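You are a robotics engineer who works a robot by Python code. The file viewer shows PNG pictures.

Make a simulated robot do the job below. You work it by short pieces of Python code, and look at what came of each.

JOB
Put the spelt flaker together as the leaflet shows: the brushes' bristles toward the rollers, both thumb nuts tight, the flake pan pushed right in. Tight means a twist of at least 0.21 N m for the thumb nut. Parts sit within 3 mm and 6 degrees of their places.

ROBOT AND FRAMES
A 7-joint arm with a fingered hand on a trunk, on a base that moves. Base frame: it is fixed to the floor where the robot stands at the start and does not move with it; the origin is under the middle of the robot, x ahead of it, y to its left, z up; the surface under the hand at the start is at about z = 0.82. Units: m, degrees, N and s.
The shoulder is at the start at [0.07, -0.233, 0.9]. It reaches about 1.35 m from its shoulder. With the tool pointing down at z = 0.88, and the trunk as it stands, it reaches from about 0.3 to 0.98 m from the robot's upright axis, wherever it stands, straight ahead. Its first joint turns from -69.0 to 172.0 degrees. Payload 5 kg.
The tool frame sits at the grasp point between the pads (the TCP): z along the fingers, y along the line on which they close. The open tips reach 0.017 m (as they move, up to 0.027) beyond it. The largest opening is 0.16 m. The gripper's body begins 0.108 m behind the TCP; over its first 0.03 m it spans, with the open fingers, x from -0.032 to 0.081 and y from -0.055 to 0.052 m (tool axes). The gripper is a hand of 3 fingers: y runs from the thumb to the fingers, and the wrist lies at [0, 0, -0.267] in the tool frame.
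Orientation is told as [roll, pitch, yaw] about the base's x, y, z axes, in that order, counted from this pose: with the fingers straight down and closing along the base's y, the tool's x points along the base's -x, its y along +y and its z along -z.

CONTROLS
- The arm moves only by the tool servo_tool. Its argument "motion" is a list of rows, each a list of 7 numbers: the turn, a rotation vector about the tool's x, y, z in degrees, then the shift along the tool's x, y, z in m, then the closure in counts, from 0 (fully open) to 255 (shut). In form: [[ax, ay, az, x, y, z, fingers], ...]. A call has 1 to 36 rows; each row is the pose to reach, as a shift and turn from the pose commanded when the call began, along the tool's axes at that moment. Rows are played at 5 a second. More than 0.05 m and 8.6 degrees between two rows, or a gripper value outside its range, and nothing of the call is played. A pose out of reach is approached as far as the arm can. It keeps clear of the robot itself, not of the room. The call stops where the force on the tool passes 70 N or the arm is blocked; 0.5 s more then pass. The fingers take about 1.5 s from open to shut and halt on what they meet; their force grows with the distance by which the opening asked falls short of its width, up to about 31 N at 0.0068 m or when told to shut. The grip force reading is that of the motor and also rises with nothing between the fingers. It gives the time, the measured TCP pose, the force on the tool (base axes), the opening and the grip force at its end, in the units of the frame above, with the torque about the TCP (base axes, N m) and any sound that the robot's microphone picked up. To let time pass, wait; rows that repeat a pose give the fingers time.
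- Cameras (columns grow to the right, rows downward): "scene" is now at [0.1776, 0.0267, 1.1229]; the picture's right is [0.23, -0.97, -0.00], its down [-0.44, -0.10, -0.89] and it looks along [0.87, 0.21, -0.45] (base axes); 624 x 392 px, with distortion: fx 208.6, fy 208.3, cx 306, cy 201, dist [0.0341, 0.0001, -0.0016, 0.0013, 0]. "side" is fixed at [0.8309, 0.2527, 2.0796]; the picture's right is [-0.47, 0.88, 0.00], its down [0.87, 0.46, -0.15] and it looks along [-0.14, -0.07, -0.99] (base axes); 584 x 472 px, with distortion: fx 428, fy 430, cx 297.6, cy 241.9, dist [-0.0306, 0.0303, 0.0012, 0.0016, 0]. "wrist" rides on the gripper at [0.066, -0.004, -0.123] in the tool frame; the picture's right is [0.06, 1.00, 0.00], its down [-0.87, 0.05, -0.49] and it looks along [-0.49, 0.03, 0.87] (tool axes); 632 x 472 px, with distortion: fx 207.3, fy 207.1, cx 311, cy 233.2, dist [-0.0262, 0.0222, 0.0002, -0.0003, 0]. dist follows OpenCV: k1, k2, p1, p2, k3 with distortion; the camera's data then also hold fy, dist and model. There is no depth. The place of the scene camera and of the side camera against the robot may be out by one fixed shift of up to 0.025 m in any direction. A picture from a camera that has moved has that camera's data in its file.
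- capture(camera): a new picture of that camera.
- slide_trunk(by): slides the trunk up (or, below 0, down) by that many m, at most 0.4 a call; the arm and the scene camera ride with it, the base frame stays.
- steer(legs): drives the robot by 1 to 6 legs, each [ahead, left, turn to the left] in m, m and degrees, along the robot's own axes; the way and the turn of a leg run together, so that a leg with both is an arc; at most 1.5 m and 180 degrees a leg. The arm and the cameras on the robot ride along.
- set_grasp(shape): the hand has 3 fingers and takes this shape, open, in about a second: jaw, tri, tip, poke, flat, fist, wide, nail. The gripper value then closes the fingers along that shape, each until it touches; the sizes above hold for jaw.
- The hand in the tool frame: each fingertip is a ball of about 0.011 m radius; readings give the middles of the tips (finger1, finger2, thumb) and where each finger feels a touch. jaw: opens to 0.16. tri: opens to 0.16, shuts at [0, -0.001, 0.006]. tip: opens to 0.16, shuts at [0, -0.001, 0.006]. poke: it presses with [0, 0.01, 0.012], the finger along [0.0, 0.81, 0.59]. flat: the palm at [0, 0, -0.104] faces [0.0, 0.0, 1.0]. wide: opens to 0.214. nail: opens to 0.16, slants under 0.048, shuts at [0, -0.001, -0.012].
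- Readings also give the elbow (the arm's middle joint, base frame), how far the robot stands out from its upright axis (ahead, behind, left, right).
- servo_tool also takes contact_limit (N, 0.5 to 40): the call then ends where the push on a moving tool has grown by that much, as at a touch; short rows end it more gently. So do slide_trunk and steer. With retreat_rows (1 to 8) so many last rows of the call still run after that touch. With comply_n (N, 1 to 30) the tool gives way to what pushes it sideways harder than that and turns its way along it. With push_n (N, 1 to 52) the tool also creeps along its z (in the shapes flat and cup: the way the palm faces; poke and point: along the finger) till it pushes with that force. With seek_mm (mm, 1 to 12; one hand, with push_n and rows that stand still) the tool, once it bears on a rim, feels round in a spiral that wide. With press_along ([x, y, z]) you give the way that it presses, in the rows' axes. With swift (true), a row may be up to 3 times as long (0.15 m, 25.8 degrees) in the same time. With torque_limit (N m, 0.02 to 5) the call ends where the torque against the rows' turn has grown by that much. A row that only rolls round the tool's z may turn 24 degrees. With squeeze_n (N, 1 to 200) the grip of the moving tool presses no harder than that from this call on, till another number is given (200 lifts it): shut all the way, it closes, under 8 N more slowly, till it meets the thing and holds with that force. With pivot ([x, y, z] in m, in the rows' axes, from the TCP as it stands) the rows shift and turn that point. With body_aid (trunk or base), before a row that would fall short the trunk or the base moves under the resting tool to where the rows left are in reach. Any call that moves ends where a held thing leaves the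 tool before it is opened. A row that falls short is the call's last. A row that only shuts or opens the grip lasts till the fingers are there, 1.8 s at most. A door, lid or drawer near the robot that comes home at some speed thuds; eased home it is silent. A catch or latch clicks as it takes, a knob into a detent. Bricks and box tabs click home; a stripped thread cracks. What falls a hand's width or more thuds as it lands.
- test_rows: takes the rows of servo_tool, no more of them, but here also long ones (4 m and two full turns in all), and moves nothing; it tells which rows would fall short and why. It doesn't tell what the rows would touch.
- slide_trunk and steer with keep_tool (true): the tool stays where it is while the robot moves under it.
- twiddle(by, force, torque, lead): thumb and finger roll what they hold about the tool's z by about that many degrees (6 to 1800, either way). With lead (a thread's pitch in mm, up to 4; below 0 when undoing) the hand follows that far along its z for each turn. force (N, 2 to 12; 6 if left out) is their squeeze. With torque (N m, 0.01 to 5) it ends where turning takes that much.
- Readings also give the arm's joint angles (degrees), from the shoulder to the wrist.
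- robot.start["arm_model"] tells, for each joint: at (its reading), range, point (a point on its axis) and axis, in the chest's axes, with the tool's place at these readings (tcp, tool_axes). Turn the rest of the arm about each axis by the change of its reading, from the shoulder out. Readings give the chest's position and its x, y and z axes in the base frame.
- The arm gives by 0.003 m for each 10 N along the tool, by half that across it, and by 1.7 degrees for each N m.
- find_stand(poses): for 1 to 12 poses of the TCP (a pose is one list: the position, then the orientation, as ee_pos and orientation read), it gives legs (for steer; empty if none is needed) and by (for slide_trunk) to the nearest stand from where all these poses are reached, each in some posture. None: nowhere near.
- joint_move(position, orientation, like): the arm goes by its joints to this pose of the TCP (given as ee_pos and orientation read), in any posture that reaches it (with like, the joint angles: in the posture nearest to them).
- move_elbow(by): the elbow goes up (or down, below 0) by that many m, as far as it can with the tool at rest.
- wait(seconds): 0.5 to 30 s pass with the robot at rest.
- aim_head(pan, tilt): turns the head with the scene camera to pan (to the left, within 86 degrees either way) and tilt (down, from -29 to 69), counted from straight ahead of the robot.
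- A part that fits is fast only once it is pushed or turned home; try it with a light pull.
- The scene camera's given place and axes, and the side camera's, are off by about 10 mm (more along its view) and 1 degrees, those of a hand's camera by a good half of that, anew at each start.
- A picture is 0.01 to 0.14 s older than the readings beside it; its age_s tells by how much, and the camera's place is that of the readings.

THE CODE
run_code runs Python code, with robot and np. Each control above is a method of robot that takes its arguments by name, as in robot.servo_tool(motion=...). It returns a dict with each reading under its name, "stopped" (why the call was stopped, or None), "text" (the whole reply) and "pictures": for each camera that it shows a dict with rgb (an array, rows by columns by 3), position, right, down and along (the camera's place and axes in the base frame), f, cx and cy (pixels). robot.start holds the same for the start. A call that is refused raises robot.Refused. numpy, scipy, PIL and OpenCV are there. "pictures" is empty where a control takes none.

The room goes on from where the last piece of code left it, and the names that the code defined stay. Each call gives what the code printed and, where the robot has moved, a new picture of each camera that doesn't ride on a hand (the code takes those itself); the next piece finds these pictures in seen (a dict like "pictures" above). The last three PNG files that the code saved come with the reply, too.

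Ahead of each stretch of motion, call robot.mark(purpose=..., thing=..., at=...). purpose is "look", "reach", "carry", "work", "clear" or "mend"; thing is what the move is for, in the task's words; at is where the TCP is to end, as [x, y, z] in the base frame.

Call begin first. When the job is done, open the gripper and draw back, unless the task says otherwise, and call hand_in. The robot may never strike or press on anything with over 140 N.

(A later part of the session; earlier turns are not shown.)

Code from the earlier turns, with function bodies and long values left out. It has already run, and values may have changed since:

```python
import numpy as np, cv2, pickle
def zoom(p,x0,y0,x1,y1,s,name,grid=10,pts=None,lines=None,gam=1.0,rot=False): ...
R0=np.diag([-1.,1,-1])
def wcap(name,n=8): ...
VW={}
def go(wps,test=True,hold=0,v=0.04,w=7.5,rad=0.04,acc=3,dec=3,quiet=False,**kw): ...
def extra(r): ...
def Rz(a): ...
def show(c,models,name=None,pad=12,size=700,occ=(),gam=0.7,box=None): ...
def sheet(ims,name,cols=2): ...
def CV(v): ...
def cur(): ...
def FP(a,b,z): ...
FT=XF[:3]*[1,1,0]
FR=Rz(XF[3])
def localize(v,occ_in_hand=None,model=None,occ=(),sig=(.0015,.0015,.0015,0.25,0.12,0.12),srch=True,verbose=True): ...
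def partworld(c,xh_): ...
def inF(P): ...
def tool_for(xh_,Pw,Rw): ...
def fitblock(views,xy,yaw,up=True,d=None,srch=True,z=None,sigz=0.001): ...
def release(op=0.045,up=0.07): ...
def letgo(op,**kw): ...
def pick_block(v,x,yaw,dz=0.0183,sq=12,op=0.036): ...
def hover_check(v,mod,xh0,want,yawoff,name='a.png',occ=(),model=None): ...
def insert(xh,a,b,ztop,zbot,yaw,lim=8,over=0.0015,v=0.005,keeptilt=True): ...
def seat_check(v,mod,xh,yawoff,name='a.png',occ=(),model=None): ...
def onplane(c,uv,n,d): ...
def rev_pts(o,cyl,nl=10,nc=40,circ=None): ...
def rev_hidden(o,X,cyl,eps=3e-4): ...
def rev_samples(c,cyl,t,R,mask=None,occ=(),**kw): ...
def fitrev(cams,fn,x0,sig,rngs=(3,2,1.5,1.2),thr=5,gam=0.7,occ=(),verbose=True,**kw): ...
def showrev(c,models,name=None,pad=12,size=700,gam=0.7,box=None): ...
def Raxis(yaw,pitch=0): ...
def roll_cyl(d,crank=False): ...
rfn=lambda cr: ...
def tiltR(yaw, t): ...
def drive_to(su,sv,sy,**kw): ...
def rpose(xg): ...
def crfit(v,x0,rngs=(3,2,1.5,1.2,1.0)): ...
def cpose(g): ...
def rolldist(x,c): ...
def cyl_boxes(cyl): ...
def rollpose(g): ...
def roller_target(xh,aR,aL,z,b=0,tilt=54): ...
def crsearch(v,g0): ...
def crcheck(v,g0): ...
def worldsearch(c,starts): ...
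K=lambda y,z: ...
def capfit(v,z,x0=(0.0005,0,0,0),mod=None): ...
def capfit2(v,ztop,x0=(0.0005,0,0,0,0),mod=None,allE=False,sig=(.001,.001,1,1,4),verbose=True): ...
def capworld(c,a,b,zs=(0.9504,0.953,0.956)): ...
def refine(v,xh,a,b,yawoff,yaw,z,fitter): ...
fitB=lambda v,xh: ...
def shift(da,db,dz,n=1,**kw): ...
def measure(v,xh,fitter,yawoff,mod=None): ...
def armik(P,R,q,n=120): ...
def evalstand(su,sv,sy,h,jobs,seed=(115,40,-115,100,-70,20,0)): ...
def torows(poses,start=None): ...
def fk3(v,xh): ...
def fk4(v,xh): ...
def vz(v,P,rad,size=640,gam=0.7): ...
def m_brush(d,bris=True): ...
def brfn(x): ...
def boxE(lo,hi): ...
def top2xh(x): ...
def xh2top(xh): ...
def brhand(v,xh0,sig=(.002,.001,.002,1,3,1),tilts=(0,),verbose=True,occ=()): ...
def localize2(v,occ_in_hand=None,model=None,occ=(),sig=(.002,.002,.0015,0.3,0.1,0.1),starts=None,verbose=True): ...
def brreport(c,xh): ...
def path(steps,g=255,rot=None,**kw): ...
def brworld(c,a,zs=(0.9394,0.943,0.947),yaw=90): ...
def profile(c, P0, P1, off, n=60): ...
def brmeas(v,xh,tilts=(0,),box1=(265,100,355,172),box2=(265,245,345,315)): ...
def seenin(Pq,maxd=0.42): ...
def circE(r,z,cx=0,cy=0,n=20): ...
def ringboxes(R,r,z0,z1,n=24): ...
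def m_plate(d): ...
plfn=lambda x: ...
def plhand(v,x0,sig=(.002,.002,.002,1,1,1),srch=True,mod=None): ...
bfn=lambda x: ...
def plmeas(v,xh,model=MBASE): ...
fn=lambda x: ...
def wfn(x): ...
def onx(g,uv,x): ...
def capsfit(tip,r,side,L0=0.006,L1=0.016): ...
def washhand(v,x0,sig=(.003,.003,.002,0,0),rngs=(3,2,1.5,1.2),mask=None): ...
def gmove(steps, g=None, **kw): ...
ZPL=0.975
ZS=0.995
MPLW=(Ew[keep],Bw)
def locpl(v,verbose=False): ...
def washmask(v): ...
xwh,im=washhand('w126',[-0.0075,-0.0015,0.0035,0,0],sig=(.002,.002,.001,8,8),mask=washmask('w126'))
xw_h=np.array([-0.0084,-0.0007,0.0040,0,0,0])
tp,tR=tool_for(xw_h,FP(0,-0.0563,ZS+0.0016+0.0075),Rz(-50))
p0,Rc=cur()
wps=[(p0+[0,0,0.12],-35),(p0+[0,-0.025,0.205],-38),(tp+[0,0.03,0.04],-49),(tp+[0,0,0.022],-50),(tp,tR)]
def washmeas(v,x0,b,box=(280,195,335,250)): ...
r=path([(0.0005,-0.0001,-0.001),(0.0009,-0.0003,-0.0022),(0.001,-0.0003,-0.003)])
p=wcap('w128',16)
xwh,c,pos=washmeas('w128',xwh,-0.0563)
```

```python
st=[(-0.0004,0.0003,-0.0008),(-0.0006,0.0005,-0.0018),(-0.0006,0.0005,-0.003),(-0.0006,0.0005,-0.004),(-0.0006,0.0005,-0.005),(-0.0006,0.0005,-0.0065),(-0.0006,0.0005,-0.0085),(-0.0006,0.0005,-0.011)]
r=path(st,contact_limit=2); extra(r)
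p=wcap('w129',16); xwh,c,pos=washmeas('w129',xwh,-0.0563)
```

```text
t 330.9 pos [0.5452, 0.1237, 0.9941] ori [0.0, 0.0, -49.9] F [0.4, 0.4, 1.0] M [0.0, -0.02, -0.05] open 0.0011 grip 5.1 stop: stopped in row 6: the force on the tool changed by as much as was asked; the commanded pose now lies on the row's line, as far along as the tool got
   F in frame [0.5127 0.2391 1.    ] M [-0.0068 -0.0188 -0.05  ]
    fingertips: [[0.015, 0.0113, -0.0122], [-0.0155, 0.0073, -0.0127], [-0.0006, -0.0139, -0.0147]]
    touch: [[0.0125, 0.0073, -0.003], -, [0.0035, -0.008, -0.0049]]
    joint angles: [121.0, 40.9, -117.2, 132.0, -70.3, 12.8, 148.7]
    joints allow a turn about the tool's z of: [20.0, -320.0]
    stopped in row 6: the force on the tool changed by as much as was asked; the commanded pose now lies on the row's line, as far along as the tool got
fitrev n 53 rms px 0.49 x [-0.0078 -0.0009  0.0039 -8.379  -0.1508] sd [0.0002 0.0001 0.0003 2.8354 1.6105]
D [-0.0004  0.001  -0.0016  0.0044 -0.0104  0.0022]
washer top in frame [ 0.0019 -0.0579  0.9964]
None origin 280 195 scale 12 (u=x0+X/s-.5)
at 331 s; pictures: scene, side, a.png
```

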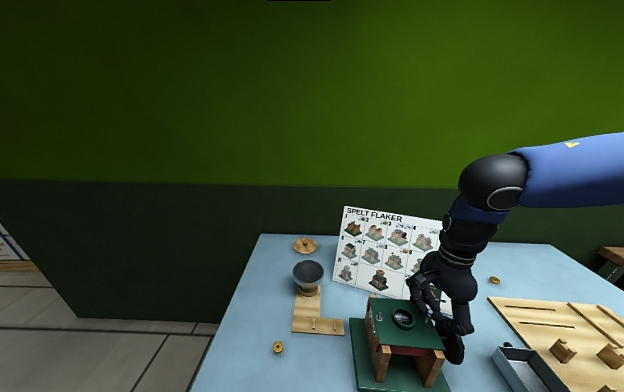

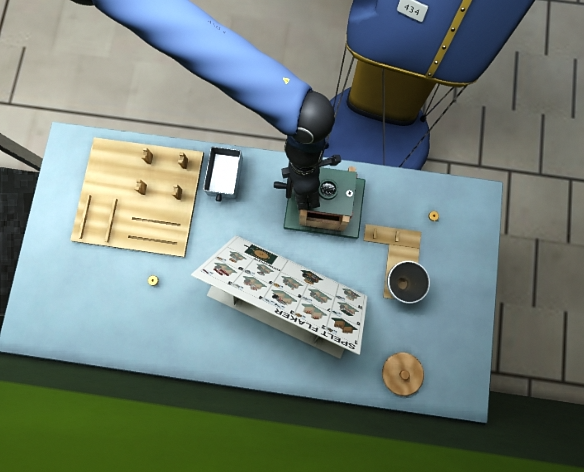

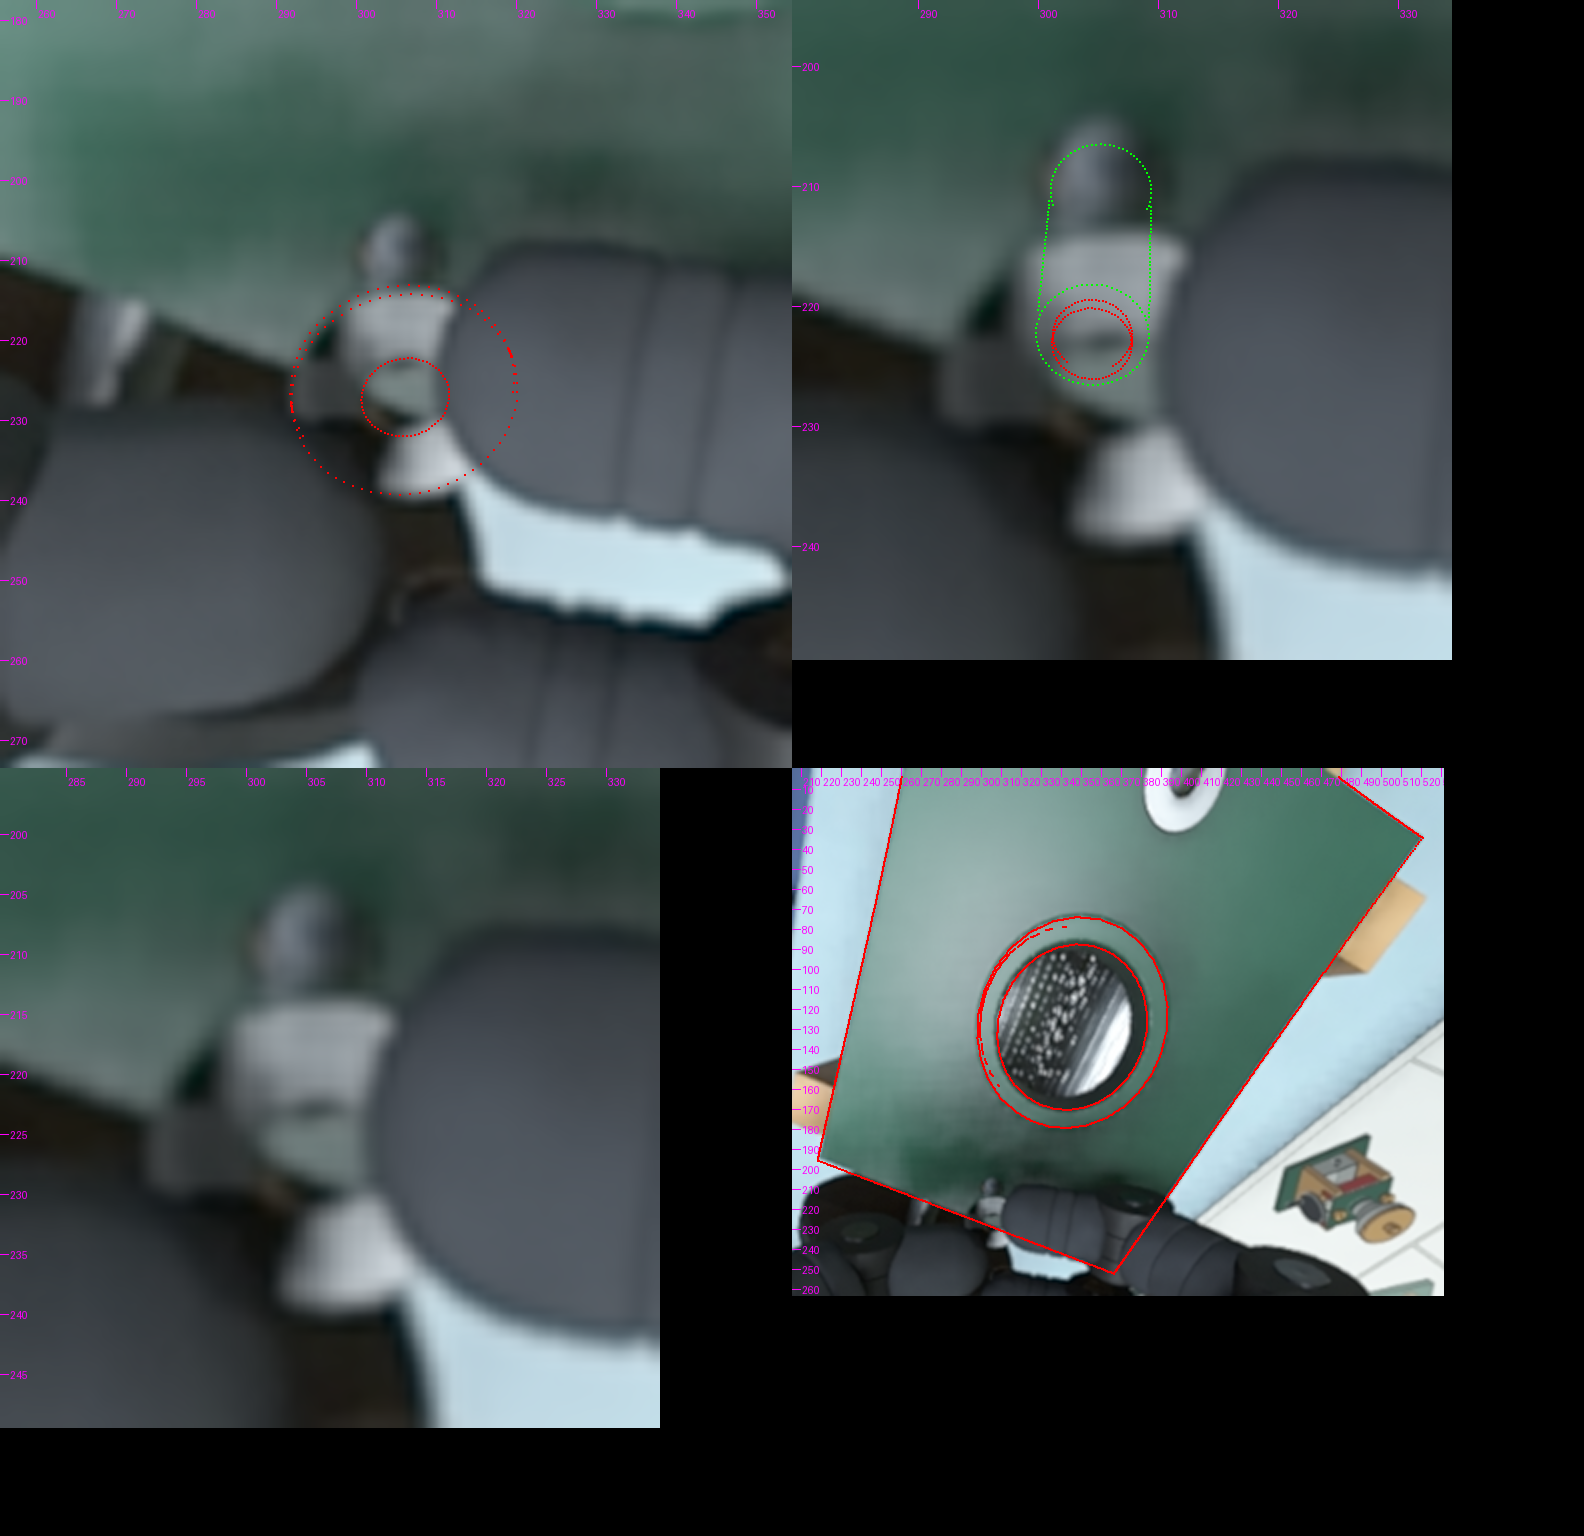

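```python
r=path([(-0.0006,0.0005,0.001),(-0.0014,0.0012,0.0013),(-0.0018,0.0016,0.0010)])
p=wcap('w130',16); xwh,c,pos=washmeas('w130',xwh,-0.0563)
```

```text
t 331.7 pos [0.5419, 0.124, 0.9946] ori [0.0, -0.1, -49.9] F [0.3, 0.4, 0.2] M [0.0, -0.02, -0.01] open 0.001 grip 4.6 stop: None
   F in frame [0.4187 0.2733 0.2   ] M [-0.0068 -0.0188 -0.01  ]
fitrev n 50 rms px 0.39 x [-0.0079 -0.0008  0.0039 -6.4223 -0.0796] sd [0.0002 0.0001 0.0003 2.706  1.4771]
D [-0.0004  0.001  -0.0006  0.0044 -0.0066  0.0016]
washer top in frame [-0.0004 -0.0553  0.9977]
None origin 280 195 scale 12 (u=x0+X/s-.5)
at 332 s; pictures: scene, side, a.png
```

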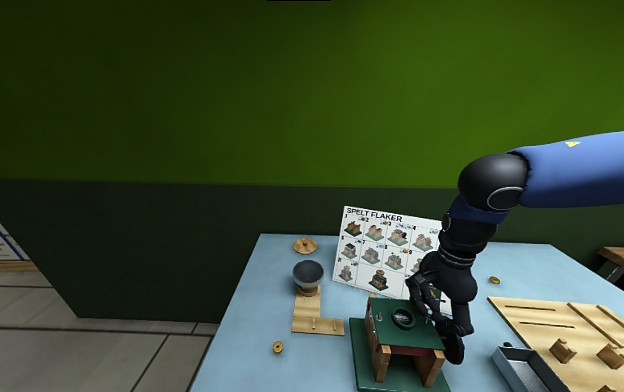

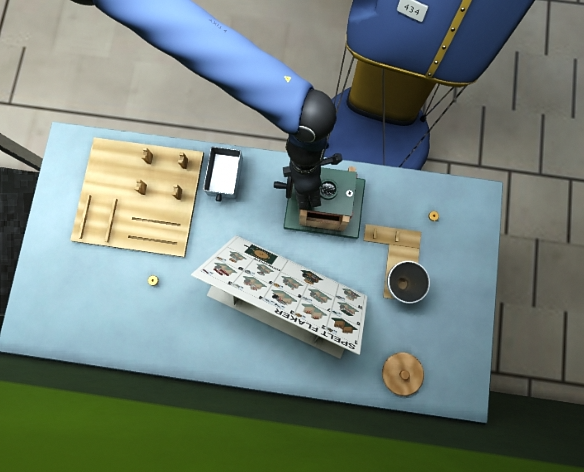

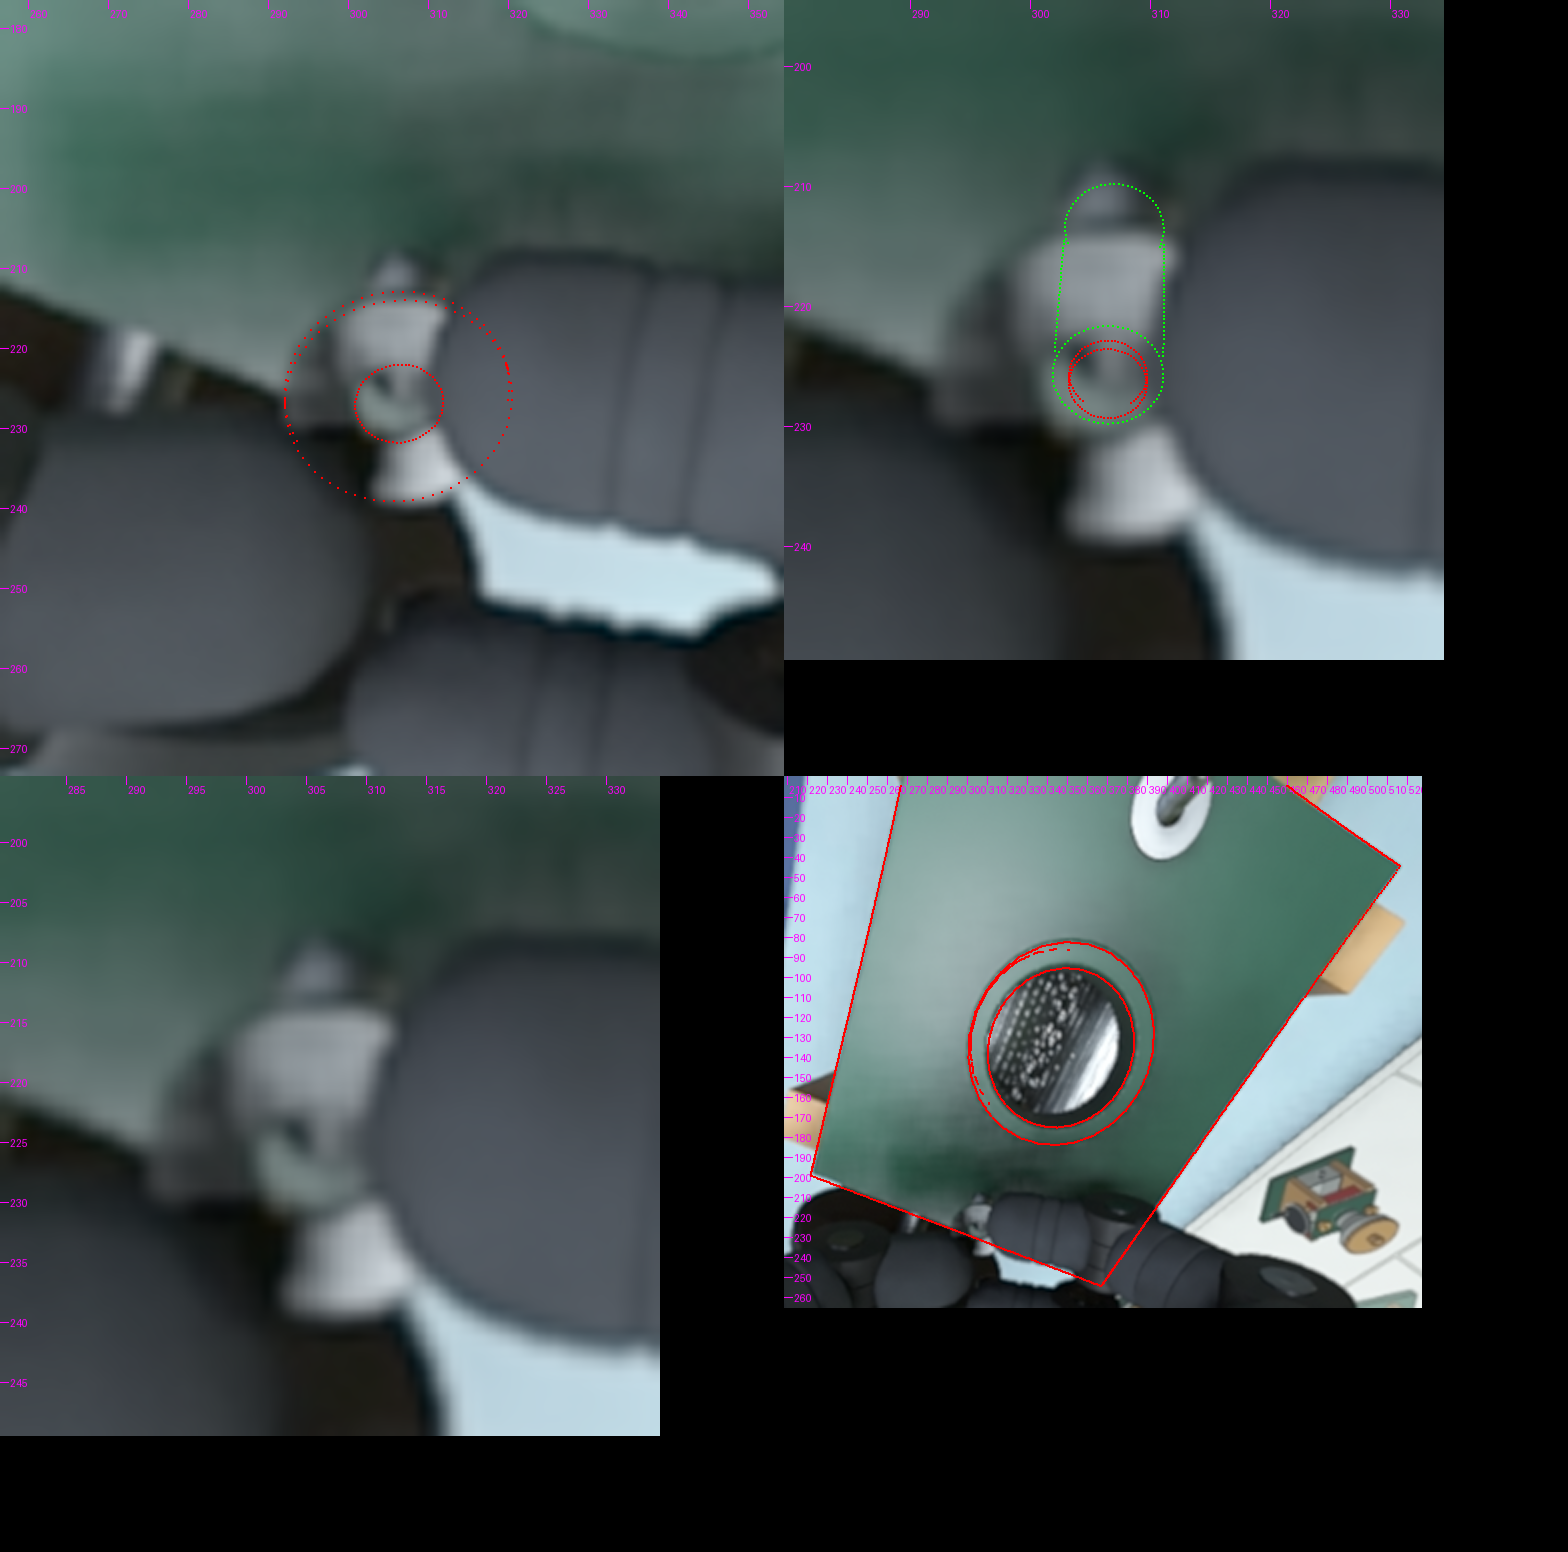

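```python
st=[(0,-0.0002,-0.0008),(0,-0.0003,-0.0018),(0,-0.0003,-0.003),(0,-0.0003,-0.0045),(0,-0.0003,-0.006),(0,-0.0003,-0.0078)]
r=path(st,contact_limit=2.5); extra(r)
p=wcap('w131',16); xwh,c,pos=washmeas('w131',xwh,-0.0563)
```

```text
t 333.5 pos [0.5399, 0.1226, 0.9912] ori [0.1, 0.1, -50.0] F [0.7, 1.7, -0.3] M [-0.04, 0.01, 0.01] open 0.0009 grip 4.9 stop: stopped in row 6: the force on the tool changed by as much as was asked; the commanded pose now lies on the row's line, as far along as the tool got
   F in frame [ 1.2391  1.3581 -0.3   ] M [-0.0342  0.0231  0.01  ]
    fingertips: [[0.0151, 0.0118, -0.0115], [-0.0155, 0.0073, -0.0127], [-0.0001, -0.0125, -0.0142]]
    touch: [[0.0122, 0.0079, -0.003], -, [0.0047, -0.0068, -0.0046]]
    joint angles: [120.5, 40.8, -117.0, 132.4, -70.4, 12.3, 149.3]
    joints allow a turn about the tool's z of: [20.0, -320.0]
    stopped in row 6: the force on the tool changed by as much as was asked; the commanded pose now lies on the row's line, as far along as the tool got
fitrev n 48 rms px 0.40 x [-0.008  -0.0002  0.0038 -4.1878 -0.6222] sd [0.0002 0.0001 0.0003 3.1292 1.7033]
D [ 0.0007  0.0016 -0.0019  0.0021 -0.0088  0.0037]
washer top in frame [-0.0005 -0.0552  0.9926]
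None origin 280 195 scale 12 (u=x0+X/s-.5)
at 334 s; pictures: scene, side, a.png
```

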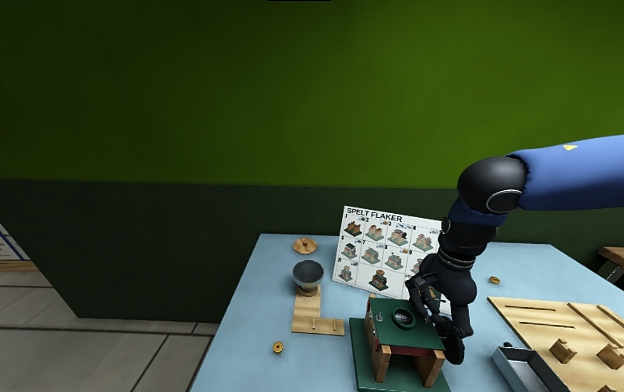

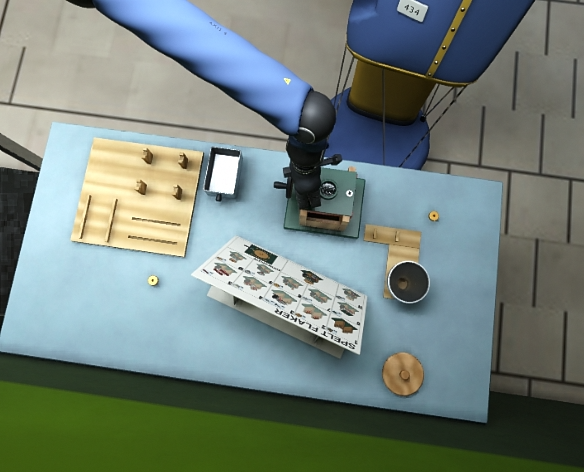

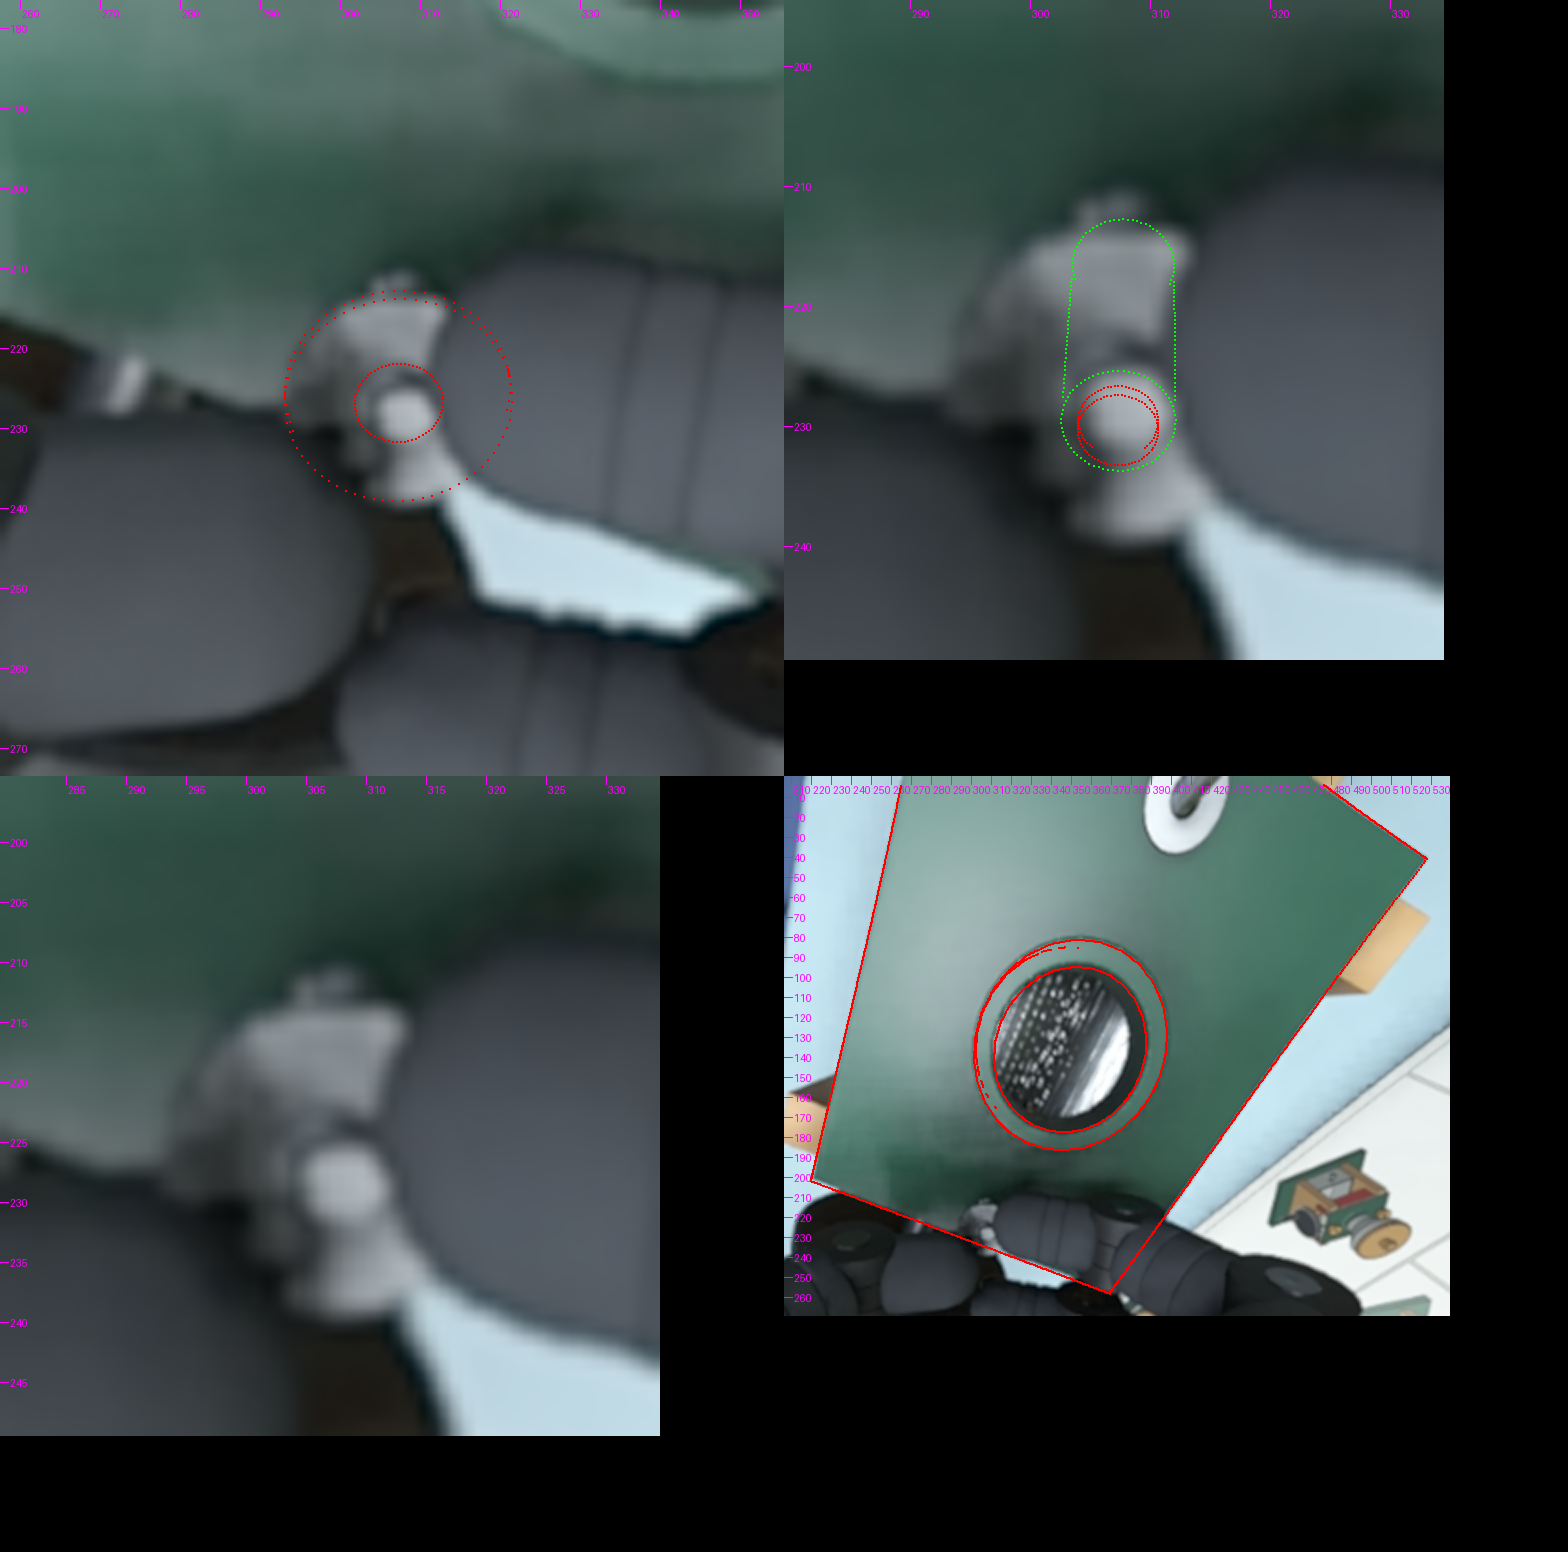

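```python
r=path([(0.0003,0.0003,-0.001),(0.0004,0.0004,-0.0025),(0.0004,0.0004,-0.004)],contact_limit=3.5)
r=letgo(0.02); extra(r)
p=wcap('w132',16); c=locpl('w132')
fnw=lambda x:([[x[2]-0.0016,x[2],0.009]],FP(x[0],x[1],0),FR)
sheet([zoom(p,275,190,340,255,11,None,gam=0.6,grid=5),showrev(c,[fnw([0,-0.0563,ZPL+0.0016])],size=715,box=(275,190,340,255),gam=0.6)],'a.png',2)
```

```text
t 334.6 pos [0.5417, 0.124, 0.9859] ori [0.1, 0.0, -49.9] F [-1.8, 1.7, -0.2] M [0.02, 0.07, 0.01] open 0.0009 grip 5.2 stop: None
   F in frame [-1.1101  2.213  -0.2   ] M [0.0427 0.0589 0.01  ]
t 335.6 pos [0.5421, 0.124, 0.9857] ori [0.1, 0.0, -49.9] F [0.1, -0.2, -0.6] M [-0.01, 0.03, 0.0] open 0.0181 grip 0.0 stop: None
    mean force: [-0.14, 0.28, 0.12]
    fingertips: [[0.0148, 0.0213, -0.0117], [-0.0149, 0.0201, -0.0119], [-0.0002, -0.0221, -0.0132]]
    joint angles: [120.1, 40.7, -117.1, 132.2, -70.3, 12.0, 149.1]
    joints allow a turn about the tool's z of: [20.0, -320.0]
D [-0.0004  0.0011 -0.0014  0.0026 -0.0084  0.0021]
None origin 275 190 scale 11 (u=x0+X/s-.5)
at 336 s; pictures: scene, side, a.png
```

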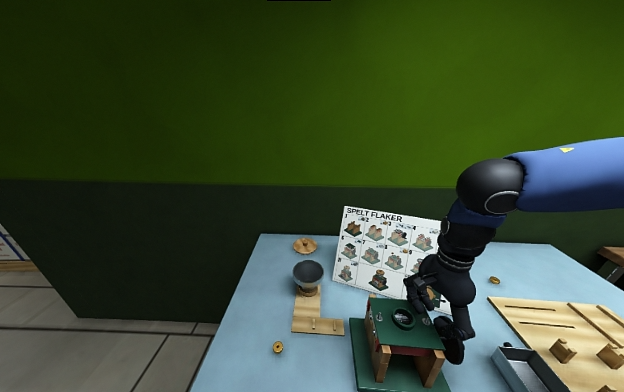

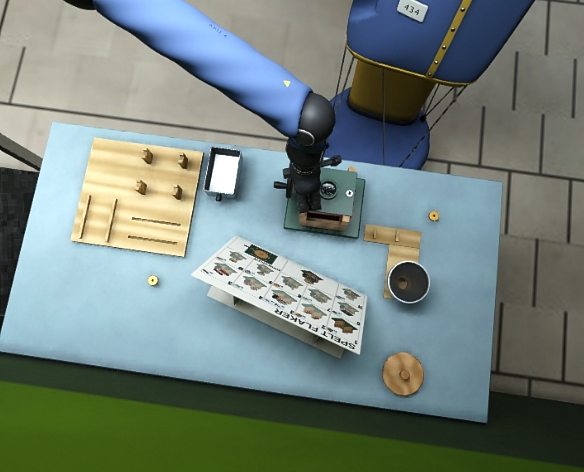

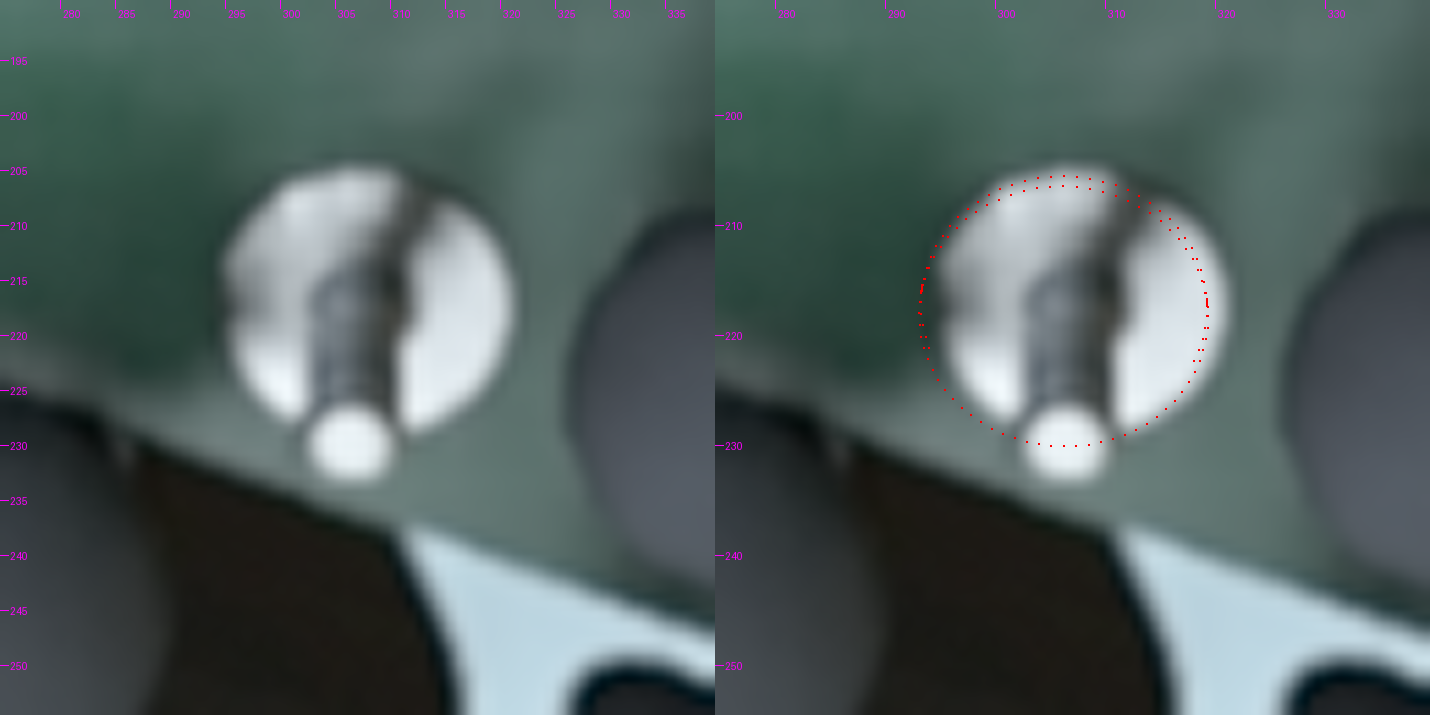

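```python
N1=np.array([0.945,-0.15,0.83]); N2=np.array([0.3982,0.484,0.83])
print('N1'); v1=seenin(N1,0.33); print('N2'); v2=seenin(N2,0.3)
sheet([vz(v,N1,0.028,480) for v in ['w77','w85','w92','w93','w28','w86']],'a.png',3)
sheet([vz(v,N2,0.028,480) for v in v2[:3]+v2[-3:]],'b.png',3)
```

```text
N1
w22 [223. 138.] 0.177 [ 0.878 -0.146  0.993]
w23 [200. 144.] 0.145 [ 0.878 -0.147  0.959]
w28 [ 38. 208.] 0.328 [ 0.737 -0.326  1.012]
w77 [137. 212.] 0.266 [ 0.82  -0.295  1.015]
w78 [115. 227.] 0.248 [ 0.821 -0.296  0.987]
w78b [115. 227.] 0.248 [ 0.821 -0.296  0.987]
w79 [111. 229.] 0.248 [ 0.82  -0.297  0.986]
w80 [150. 209.] 0.278 [ 0.821 -0.297  1.031]
w85 [426. 185.] 0.223 [ 0.811 -0.146  1.009]
w86 [442. 189.] 0.204 [ 0.814 -0.15   0.987]
w87 [414. 175.] 0.242 [ 0.812 -0.151  1.032]
N2
w5 [224. 191.] 0.218 [0.384 0.378 1.02 ]
w6 [187. 212.] 0.164 [0.385 0.382 0.958]
w7 [189. 212.] 0.164 [0.385 0.382 0.958]
w8 [189. 212.] 0.163 [0.386 0.383 0.958]
w13 [474. 217.] 0.232 [0.33  0.63  0.997]
w14 [508. 237.] 0.204 [0.33  0.627 0.959]
w17 [246. 303.] 0.256 [0.447 0.676 0.992]
w18 [231. 326.] 0.235 [0.451 0.673 0.959]
w53 [416. 279.] 0.253 [0.362 0.298 0.998]
w54 [437. 304.] 0.233 [0.362 0.297 0.964]
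w55 [437. 305.] 0.232 [0.362 0.297 0.963]
w63 [194. 160.] 0.187 [0.328 0.546 0.991]
w64 [168. 174.] 0.162 [0.324 0.546 0.96 ]
w100 [588. 116.] 0.226 [0.463 0.329 0.982]
w112 [566. 123.] 0.231 [0.459 0.328 0.989]
w116 [600. 117.] 0.225 [0.462 0.327 0.977]
w117 [607.  98.] 0.222 [0.473 0.325 0.966]
at 336 s; pictures: a.png, b.png
```

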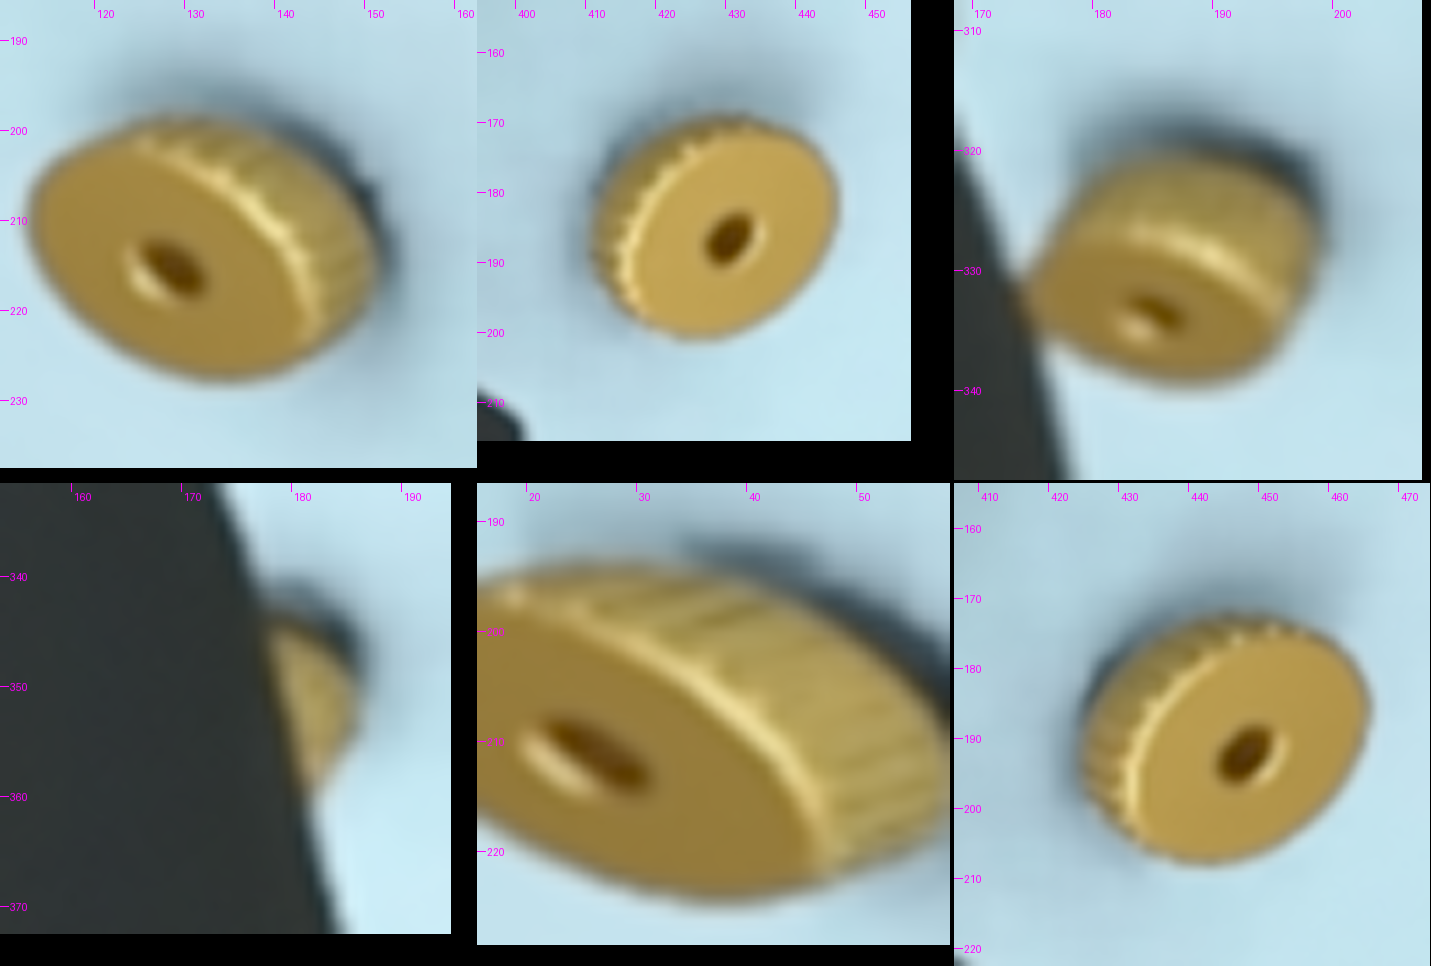

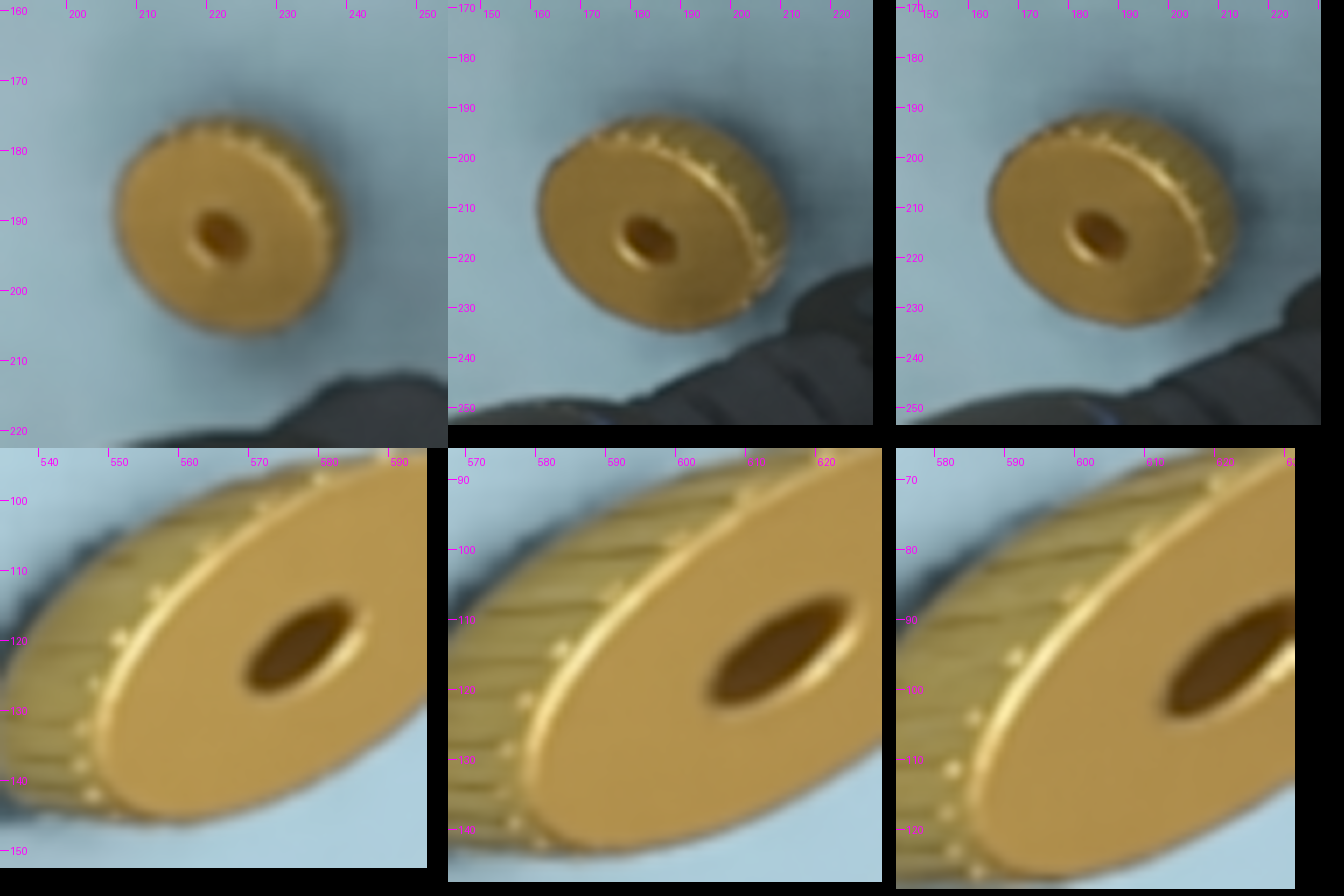

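```python
nfn=lambda x:([[x[2]-x[4],x[2],x[3]]],np.array([x[0],x[1],0]),np.eye(3))
cs1=[CV(v) for v in ['w77','w78','w80','w85','w86','w87','w22','w23']]
xn1=fitrev(cs1,nfn,[0.9455,-0.149,0.835,0.0145,0.012],[.003,.003,.003,.002,.003],rngs=(4,3,2,1.5,1.2),nc=40,nl=3)
cs2=[CV(v) for v in ['w5','w6','w13','w14','w18','w54','w63','w64']]
xn2=fitrev(cs2,nfn,[0.3982,0.484,0.835,0.0145,0.012],[.003,.003,.003,.002,.003],rngs=(4,3,2,1.5,1.2),nc=40,nl=3)
sheet([showrev(c,[nfn(xn1)],size=380) for c in cs1[::2]]+[showrev(c,[nfn(xn2)],size=380) for c in cs2[1::2]],'a.png',4)
sheet([zoom(VW['w69'],440,85,530,145,12,None),zoom(VW['w99'],0,200,140,270,8,None)],'b.png',1)
```

```text
fitrev n 476 rms px 0.62 x [ 0.9465 -0.1497  0.8361  0.014   0.0112] sd [0.0001 0.     0.0001 0.     0.0002]
fitrev n 364 rms px 0.65 x [0.398  0.4839 0.8367 0.0135 0.0162] sd [0.     0.0001 0.0001 0.     0.0002]
None origin 440 85 scale 12 (u=x0+X/s-.5)
None origin 0 200 scale 8 (u=x0+X/s-.5)
at 336 s; pictures: a.png, b.png
```

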